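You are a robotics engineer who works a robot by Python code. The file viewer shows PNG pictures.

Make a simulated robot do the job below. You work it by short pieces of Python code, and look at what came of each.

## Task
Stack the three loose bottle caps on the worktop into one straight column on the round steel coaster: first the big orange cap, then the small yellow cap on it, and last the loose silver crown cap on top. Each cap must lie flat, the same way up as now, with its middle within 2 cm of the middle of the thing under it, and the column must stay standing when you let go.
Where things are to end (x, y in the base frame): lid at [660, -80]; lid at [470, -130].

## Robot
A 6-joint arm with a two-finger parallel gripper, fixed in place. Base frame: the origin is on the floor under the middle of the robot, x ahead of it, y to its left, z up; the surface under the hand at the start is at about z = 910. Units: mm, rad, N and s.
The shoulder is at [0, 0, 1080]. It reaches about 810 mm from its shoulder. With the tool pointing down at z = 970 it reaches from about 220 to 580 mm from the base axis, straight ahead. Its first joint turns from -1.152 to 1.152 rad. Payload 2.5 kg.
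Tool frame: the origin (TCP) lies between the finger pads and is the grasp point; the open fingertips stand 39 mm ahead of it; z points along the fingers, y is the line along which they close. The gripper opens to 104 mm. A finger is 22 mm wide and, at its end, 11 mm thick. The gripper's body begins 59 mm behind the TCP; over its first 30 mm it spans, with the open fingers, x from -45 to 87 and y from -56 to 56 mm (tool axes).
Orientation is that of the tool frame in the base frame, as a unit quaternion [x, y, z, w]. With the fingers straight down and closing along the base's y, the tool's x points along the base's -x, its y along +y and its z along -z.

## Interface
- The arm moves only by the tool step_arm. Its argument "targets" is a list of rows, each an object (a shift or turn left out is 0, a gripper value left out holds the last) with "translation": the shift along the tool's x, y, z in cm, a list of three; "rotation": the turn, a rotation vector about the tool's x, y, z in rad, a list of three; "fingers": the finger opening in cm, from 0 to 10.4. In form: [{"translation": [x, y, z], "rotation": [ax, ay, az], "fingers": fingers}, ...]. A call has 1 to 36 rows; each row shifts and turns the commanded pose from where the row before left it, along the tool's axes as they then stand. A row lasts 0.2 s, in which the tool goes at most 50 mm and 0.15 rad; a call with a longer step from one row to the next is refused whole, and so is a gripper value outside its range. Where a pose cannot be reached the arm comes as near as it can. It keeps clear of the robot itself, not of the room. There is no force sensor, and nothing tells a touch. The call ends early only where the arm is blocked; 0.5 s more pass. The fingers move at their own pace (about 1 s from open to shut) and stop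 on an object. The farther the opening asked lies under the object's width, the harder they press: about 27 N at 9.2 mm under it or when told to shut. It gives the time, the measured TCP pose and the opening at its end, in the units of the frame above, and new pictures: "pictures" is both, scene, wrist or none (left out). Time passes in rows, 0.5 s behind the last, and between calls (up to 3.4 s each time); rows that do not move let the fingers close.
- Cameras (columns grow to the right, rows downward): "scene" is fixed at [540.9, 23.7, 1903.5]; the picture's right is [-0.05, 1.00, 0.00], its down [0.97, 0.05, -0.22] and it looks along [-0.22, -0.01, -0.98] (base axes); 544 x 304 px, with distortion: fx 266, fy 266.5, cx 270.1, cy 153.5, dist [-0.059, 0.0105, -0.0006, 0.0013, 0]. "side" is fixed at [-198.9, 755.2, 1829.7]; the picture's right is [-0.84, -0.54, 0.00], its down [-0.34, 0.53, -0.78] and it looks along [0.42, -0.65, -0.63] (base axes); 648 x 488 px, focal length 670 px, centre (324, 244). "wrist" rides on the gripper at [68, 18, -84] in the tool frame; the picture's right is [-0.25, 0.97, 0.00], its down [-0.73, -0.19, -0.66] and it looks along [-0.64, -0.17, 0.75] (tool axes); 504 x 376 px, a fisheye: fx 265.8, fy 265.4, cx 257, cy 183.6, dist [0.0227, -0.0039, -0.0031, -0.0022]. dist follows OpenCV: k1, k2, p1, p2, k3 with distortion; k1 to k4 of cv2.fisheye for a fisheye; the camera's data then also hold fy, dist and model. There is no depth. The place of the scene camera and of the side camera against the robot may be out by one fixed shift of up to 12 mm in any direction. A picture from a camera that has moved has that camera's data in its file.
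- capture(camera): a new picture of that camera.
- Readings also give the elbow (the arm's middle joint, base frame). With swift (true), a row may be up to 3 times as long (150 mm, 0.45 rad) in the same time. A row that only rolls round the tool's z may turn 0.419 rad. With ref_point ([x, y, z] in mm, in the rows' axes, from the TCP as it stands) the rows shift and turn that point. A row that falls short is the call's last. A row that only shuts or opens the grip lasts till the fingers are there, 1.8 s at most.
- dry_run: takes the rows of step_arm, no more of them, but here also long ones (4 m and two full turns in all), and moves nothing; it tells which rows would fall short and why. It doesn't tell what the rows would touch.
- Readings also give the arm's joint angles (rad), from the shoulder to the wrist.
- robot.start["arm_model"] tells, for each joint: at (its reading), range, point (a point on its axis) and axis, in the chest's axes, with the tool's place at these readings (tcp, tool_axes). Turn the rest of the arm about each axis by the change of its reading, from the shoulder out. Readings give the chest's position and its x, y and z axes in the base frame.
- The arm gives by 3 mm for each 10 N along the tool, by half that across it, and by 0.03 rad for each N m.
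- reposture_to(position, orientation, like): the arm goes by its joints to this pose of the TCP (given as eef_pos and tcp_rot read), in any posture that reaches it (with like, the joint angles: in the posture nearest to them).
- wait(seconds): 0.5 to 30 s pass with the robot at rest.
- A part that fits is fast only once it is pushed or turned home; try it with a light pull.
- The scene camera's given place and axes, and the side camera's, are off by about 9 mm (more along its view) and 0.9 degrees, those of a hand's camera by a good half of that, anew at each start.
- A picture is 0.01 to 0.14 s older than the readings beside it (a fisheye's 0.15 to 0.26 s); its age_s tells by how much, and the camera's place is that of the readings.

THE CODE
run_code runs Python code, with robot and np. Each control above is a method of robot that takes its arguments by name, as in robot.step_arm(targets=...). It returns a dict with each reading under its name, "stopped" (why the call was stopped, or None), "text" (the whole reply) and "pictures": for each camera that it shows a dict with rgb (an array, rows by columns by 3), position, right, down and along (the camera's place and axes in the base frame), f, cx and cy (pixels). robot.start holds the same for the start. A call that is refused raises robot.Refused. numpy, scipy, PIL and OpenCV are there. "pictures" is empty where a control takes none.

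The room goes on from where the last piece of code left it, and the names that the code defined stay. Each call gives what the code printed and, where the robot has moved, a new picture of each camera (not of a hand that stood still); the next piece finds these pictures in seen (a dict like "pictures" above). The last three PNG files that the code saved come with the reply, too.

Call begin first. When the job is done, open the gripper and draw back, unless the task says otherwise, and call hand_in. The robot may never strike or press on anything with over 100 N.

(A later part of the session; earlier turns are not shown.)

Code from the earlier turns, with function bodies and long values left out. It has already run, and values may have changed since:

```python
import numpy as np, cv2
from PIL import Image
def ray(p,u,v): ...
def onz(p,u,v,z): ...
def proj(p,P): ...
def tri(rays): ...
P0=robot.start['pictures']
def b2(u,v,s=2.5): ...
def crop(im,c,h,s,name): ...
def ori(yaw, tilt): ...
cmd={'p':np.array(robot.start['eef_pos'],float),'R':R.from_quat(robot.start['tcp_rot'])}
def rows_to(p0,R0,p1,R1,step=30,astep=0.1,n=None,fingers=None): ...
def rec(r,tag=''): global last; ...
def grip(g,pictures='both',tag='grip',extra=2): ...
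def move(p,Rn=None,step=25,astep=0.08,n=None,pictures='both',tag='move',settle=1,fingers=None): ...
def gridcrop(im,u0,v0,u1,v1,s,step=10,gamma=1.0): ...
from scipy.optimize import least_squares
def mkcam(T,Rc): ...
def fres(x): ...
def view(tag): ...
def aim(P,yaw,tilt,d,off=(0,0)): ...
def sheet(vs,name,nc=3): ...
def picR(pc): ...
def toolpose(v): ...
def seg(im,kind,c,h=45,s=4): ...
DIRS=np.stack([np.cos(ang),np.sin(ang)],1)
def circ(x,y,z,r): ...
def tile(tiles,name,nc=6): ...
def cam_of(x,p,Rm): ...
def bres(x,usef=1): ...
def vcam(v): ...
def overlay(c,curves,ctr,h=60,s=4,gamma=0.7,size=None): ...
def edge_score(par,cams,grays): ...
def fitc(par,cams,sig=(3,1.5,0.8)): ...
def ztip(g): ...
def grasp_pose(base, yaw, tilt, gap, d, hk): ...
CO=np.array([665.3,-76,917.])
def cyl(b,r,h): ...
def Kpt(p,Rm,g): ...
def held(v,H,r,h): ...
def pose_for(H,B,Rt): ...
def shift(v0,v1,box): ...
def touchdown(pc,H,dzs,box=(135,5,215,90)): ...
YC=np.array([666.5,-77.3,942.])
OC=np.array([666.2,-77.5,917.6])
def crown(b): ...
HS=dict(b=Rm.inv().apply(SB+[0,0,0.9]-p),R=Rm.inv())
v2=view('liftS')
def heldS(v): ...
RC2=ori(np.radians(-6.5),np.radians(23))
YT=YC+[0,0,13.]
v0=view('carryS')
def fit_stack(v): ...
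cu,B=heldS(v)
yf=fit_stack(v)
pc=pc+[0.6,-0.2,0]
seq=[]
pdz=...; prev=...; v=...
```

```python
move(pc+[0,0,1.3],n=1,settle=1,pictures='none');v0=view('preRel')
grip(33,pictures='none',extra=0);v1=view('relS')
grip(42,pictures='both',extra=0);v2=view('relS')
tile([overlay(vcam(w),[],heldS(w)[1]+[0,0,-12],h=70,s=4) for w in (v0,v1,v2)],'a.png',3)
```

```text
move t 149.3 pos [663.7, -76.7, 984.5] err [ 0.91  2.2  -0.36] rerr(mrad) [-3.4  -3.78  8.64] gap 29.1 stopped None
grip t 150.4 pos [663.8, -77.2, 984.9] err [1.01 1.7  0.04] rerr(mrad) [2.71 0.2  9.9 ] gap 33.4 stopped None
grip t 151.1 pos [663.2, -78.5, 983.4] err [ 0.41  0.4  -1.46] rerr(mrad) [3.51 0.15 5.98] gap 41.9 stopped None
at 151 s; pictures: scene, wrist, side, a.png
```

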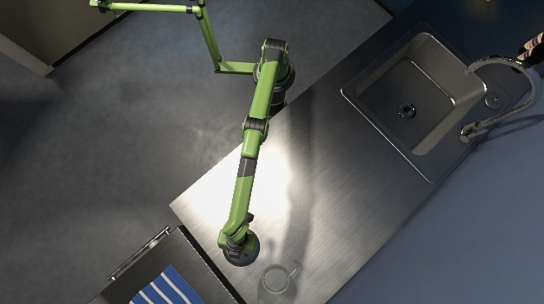

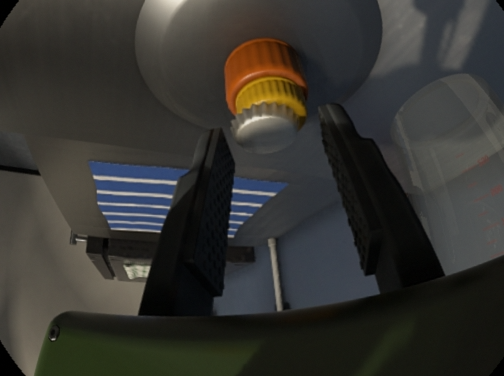

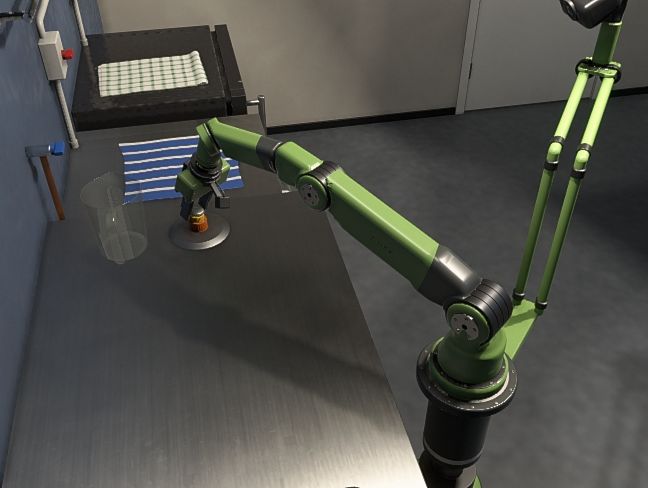

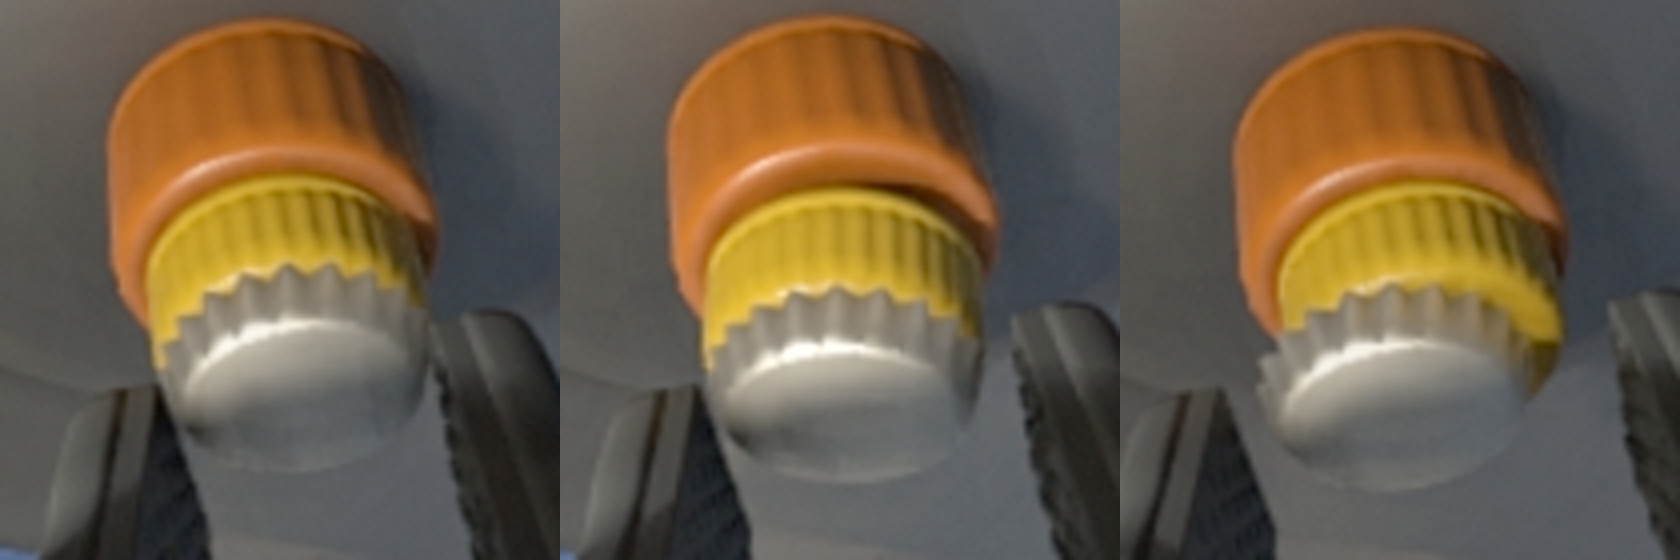

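```python
pRel=cmd['p'].copy()
grip(52,pictures='none',extra=0)
move(cmd['p']+[0,0,12],step=5,pictures='none',settle=0)
move(cmd['p']+[-12,1,18],step=10,pictures='none',settle=1);W=[view('chk')]
grip(80,pictures='none',extra=0)
T=np.array([666.5,-78,950.])
for a in [(-6.5,35,85,(-10,0)),(-35,38,85,(-10,0)),(20,38,85,(-10,0))]:
    p,Rt=aim(T,*a);move(p,Rt,pictures='none',settle=2,step=15,astep=0.06);W.append(view('chk'))
tile([overlay(vcam(w),[],T,h=55,s=6) for w in W],'a.png',2)
```

```text
grip t 151.7 pos [663.2, -78.5, 983.3] err [ 0.41  0.4  -1.56] rerr(mrad) [3.51 0.15 5.98] gap 52.2 stopped None
move t 152.7 pos [663.1, -78.6, 996.8] err [ 0.31  0.3  -0.06] rerr(mrad) [3.51 0.15 5.98] gap 52.2 stopped None
move t 153.8 pos [652.4, -77.5, 1014.7] err [ 1.61  0.4  -0.16] rerr(mrad) [ 4.82 -4.25  8.28] gap 52.2 stopped None
grip t 154.5 pos [652.4, -77.4, 1014.6] err [ 1.61  0.5  -0.26] rerr(mrad) [ 4.82 -4.25  8.28] gap 79.8 stopped None
move t 155.9 pos [610.6, -70.7, 1013.6] err [ 0.68  0.85 -0.29] rerr(mrad) [ 1.96 -3.62 13.43] gap 79.8 stopped None
move t 158.2 pos [618.5, -42.3, 1009.8] err [ 1.32  1.16 -1.02] rerr(mrad) [ 0.61 -4.98  6.  ] gap 79.8 stopped None
move t 161.9 pos [613.3, -98.1, 1011.9] err [3.38 0.49 1.08] rerr(mrad) [-0.99 -3.58  7.62] gap 79.8 stopped None
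at 162 s; pictures: scene, wrist, side, a.png
```

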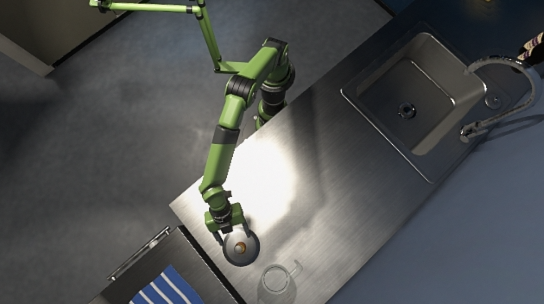

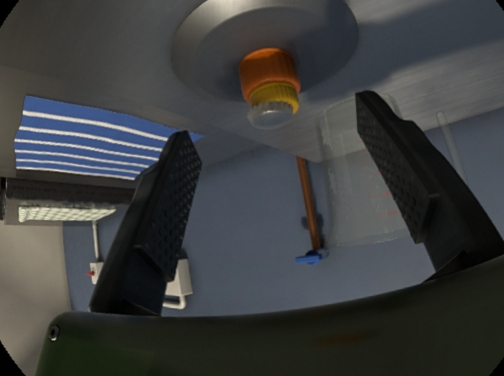

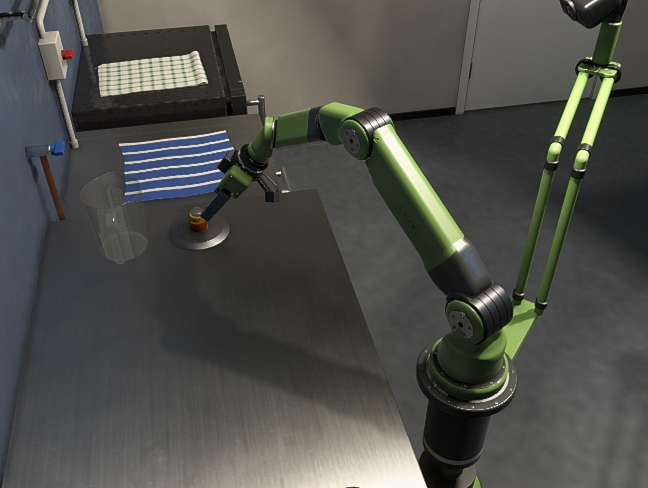

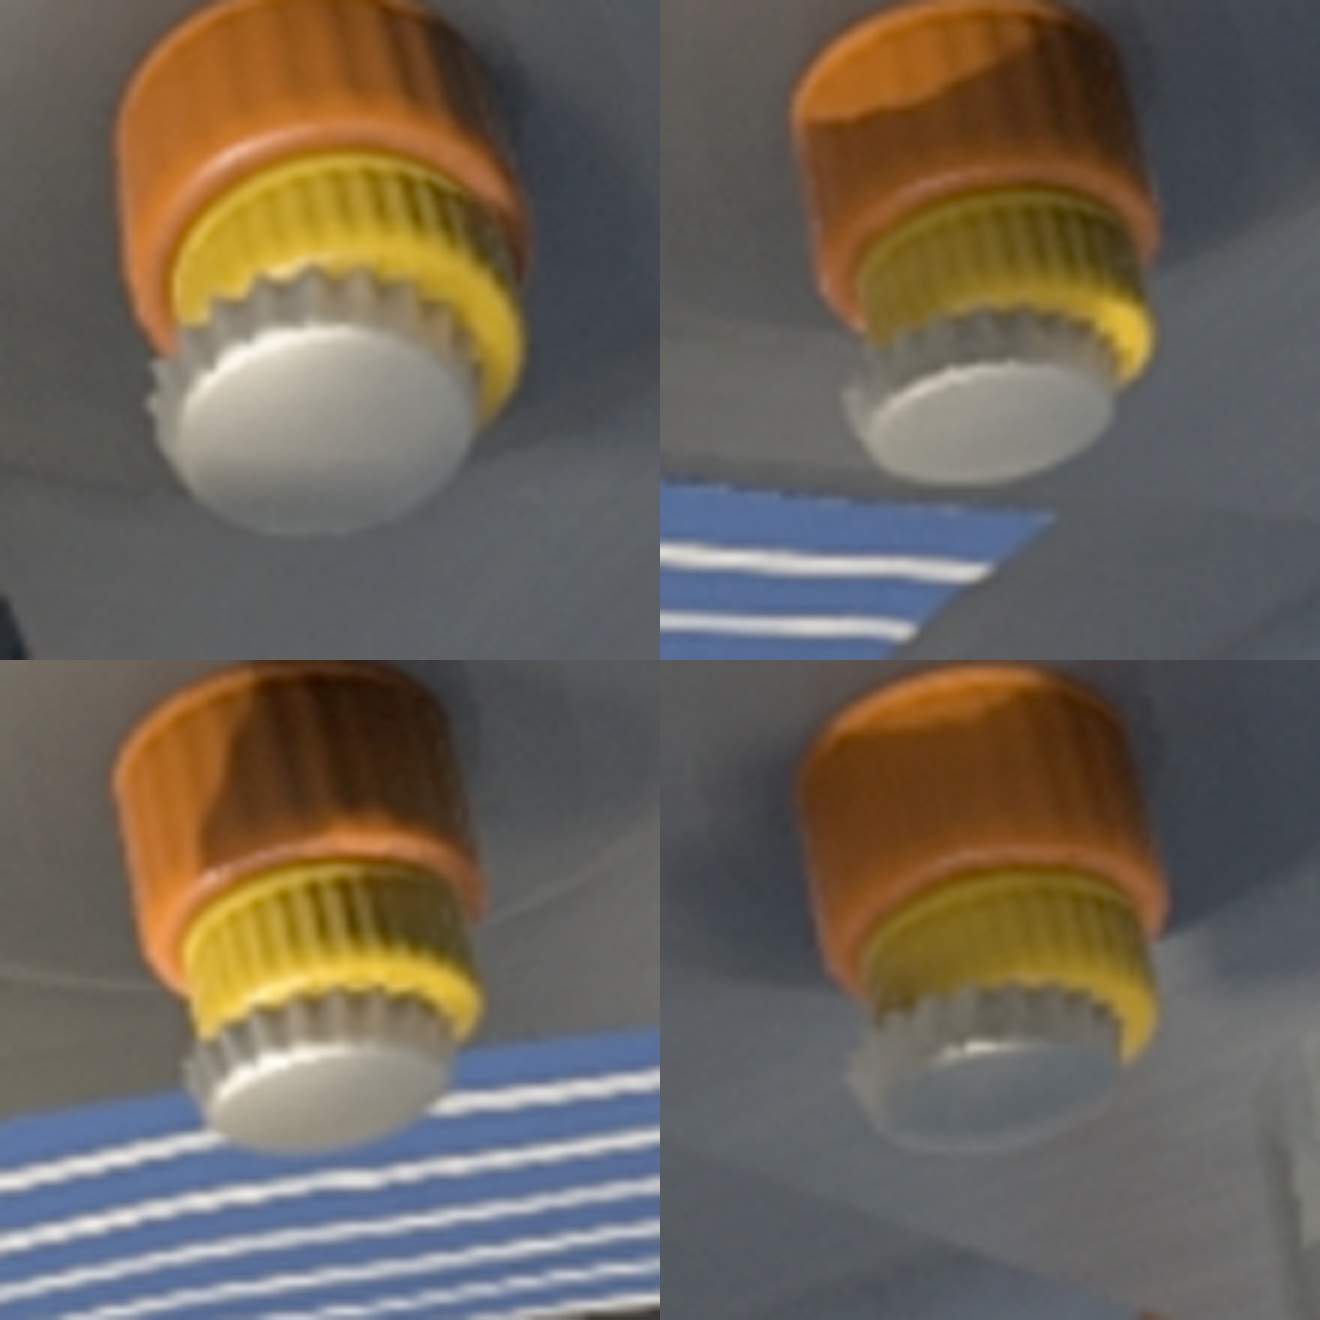

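```python
def px(w,X,Y):
    uv=proj(vcam(w),T)[0];return (int(uv[0])-55+(X+.5)/6-.5,int(uv[1])-55+(Y+.5)/6-.5)
St,e=tri([ray(vcam(w),*px(w,*q)) for w,q in zip(W,[(326,431),(993-660,422),(328,1097-660),(1003-660,1095-660)])]);print('crown top',St,e)
ov=[overlay(vcam(w),cyl(OC,19.5,24.4)+cyl([666.8,-77,942],15.6,13)+[circ(*St,13)[::3]],T,h=55,s=5) for w in W]
tile(ov,'a.png',2)
print('orange-coaster',OC[:2]-CO[:2],'crown-yellow',St[:2]-[666.8,-77])
move([520,-80,1090],ori(np.radians(-5),np.radians(25)),pictures='none',settle=0)
move([370,-20,1200],ori(0,0),pictures='none',fingers=10.4)
robot.wait(seconds=5)
sd=robot.capture(camera='side')['pictures']['side'];sc=robot.capture(camera='scene')['pictures']['scene']
Image.fromarray(np.hstack([crop(P0['side']['rgb'],(165,220),95,4,None),crop(sd['rgb'],(165,220),95,4,None)])).save('b.png')
Image.fromarray(np.hstack([crop(P0['scene']['rgb'],(258,250),54,6,None),crop(sc['rgb'],(258,250),54,6,None)])).save('c.png')
```

```text
crown top [665.12 -79.83 962.24] [0.5872060740166217, 0.7725656537907222, 0.6145938262284487, 0.8265005306075245]
orange-coaster [ 0.9 -1.5] crown-yellow [-1.68 -2.83]
move t 163.9 pos [520.6, -79.8, 1089.1] err [ 0.6  0.2 -0.9] rerr(mrad) [-3.58 -1.5  10.64] gap 79.8 stopped None
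move t 165.9 pos [369.0, -22.0, 1200.5] err [-1.  -2.   0.5] rerr(mrad) [-2. -6. 12.] gap 103.9 stopped None
at 171 s; pictures: scene, wrist, side, a.png, b.png, c.png
```

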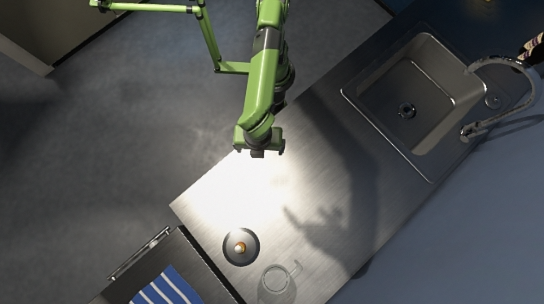

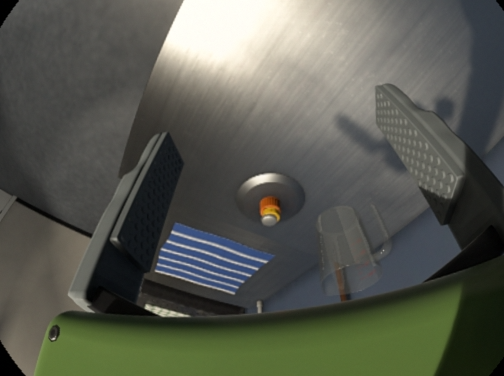

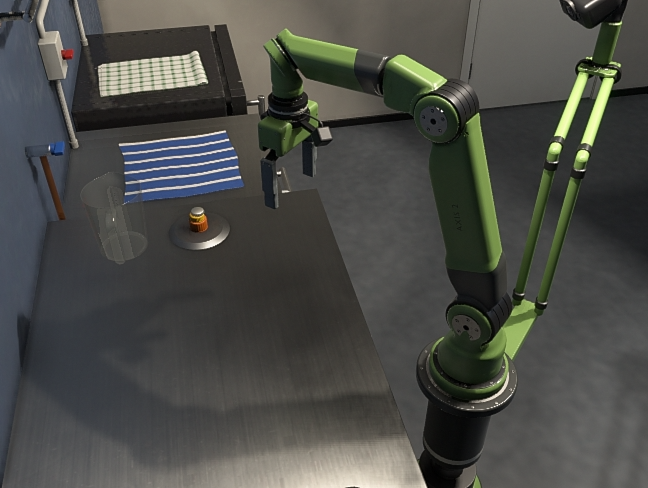

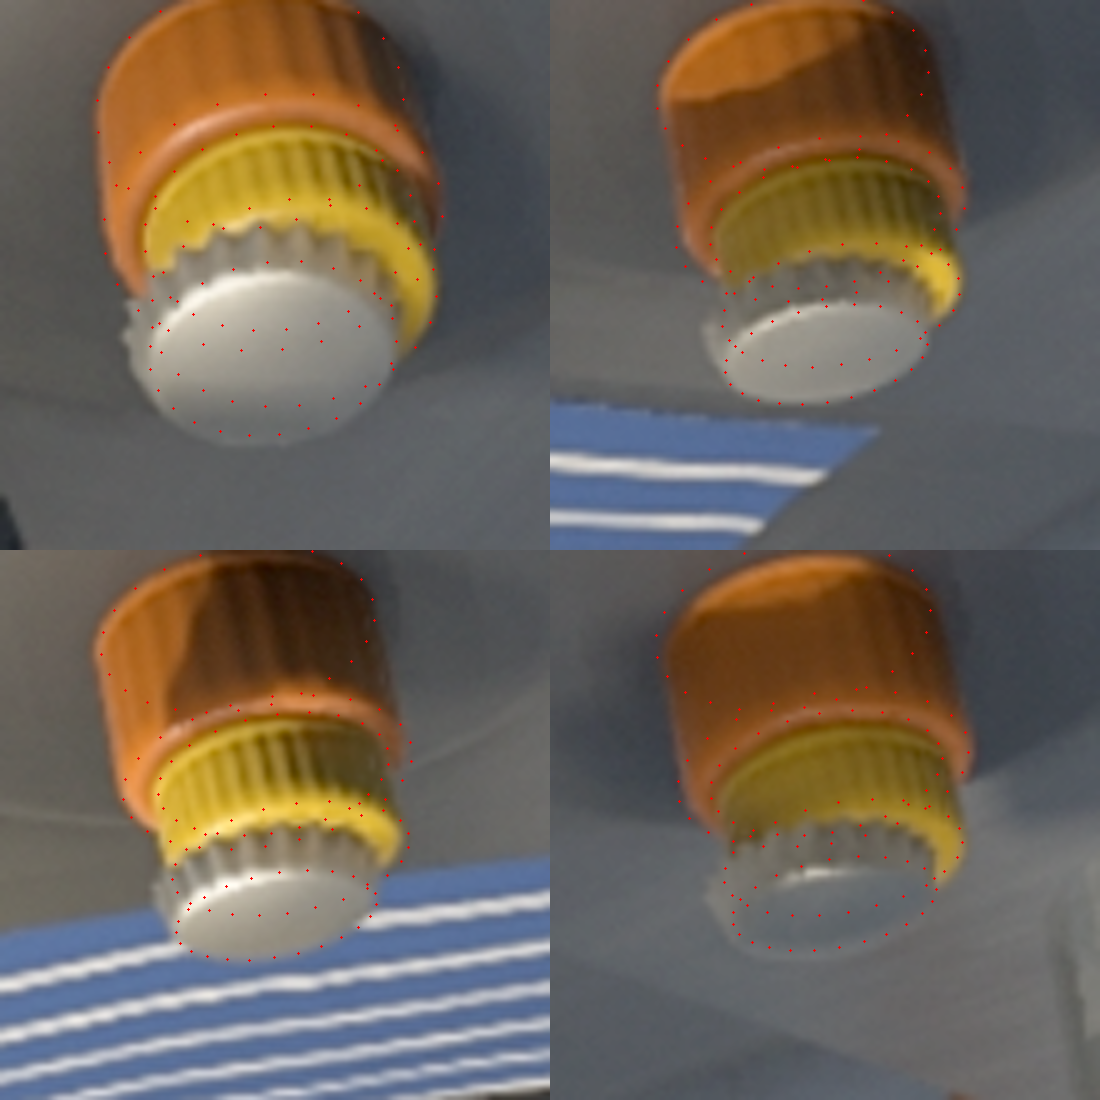

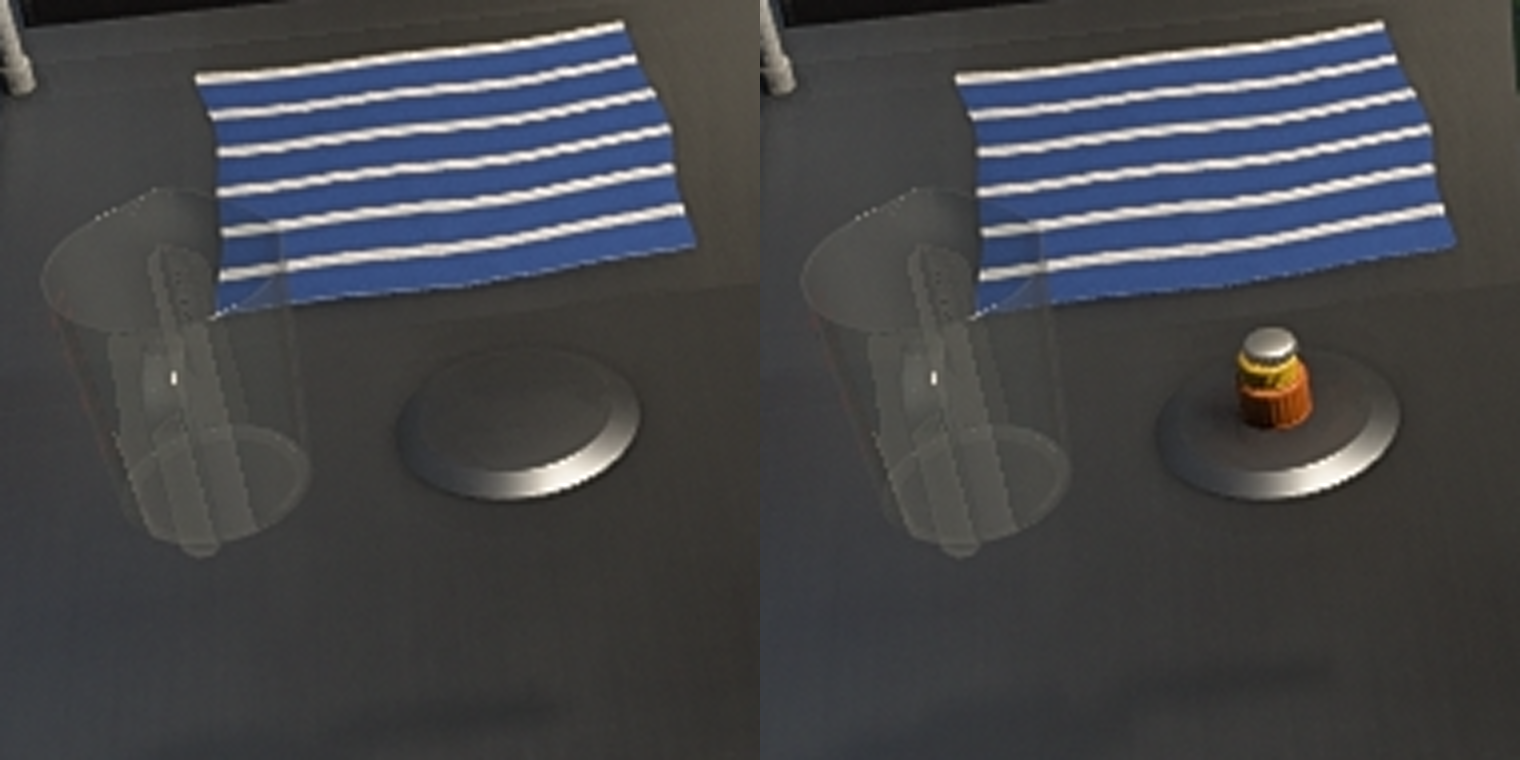

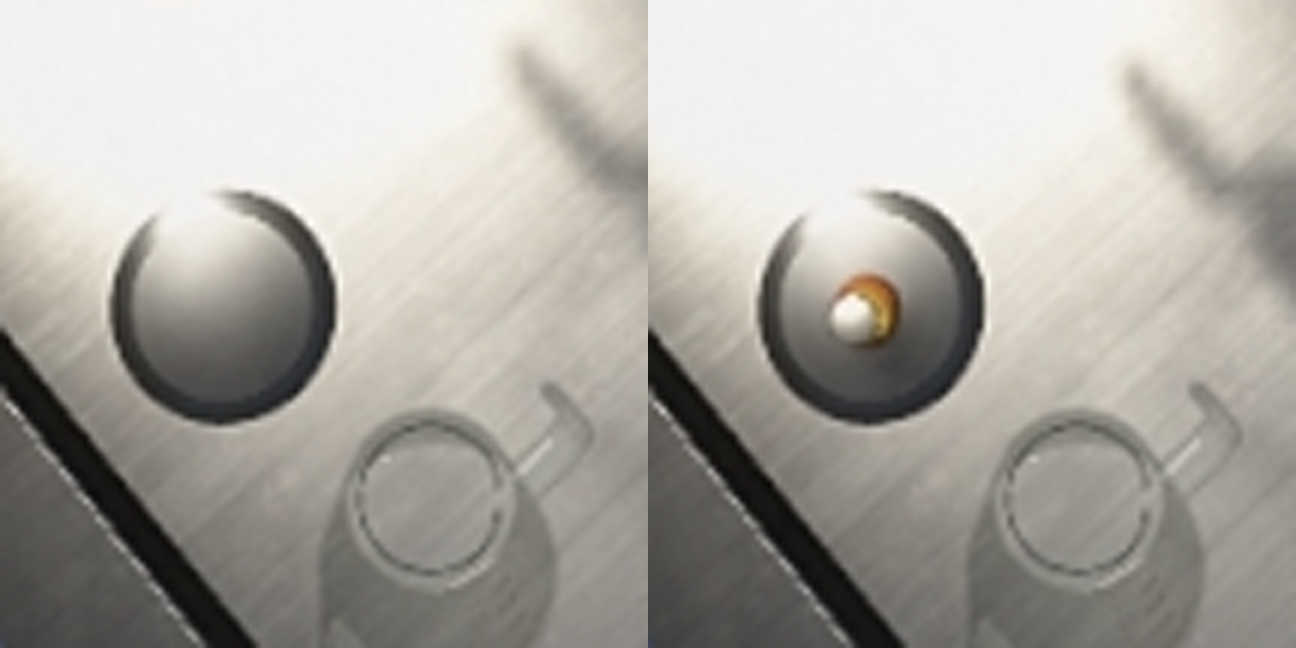

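Request:
hand_in()

```text
Handed in.
```

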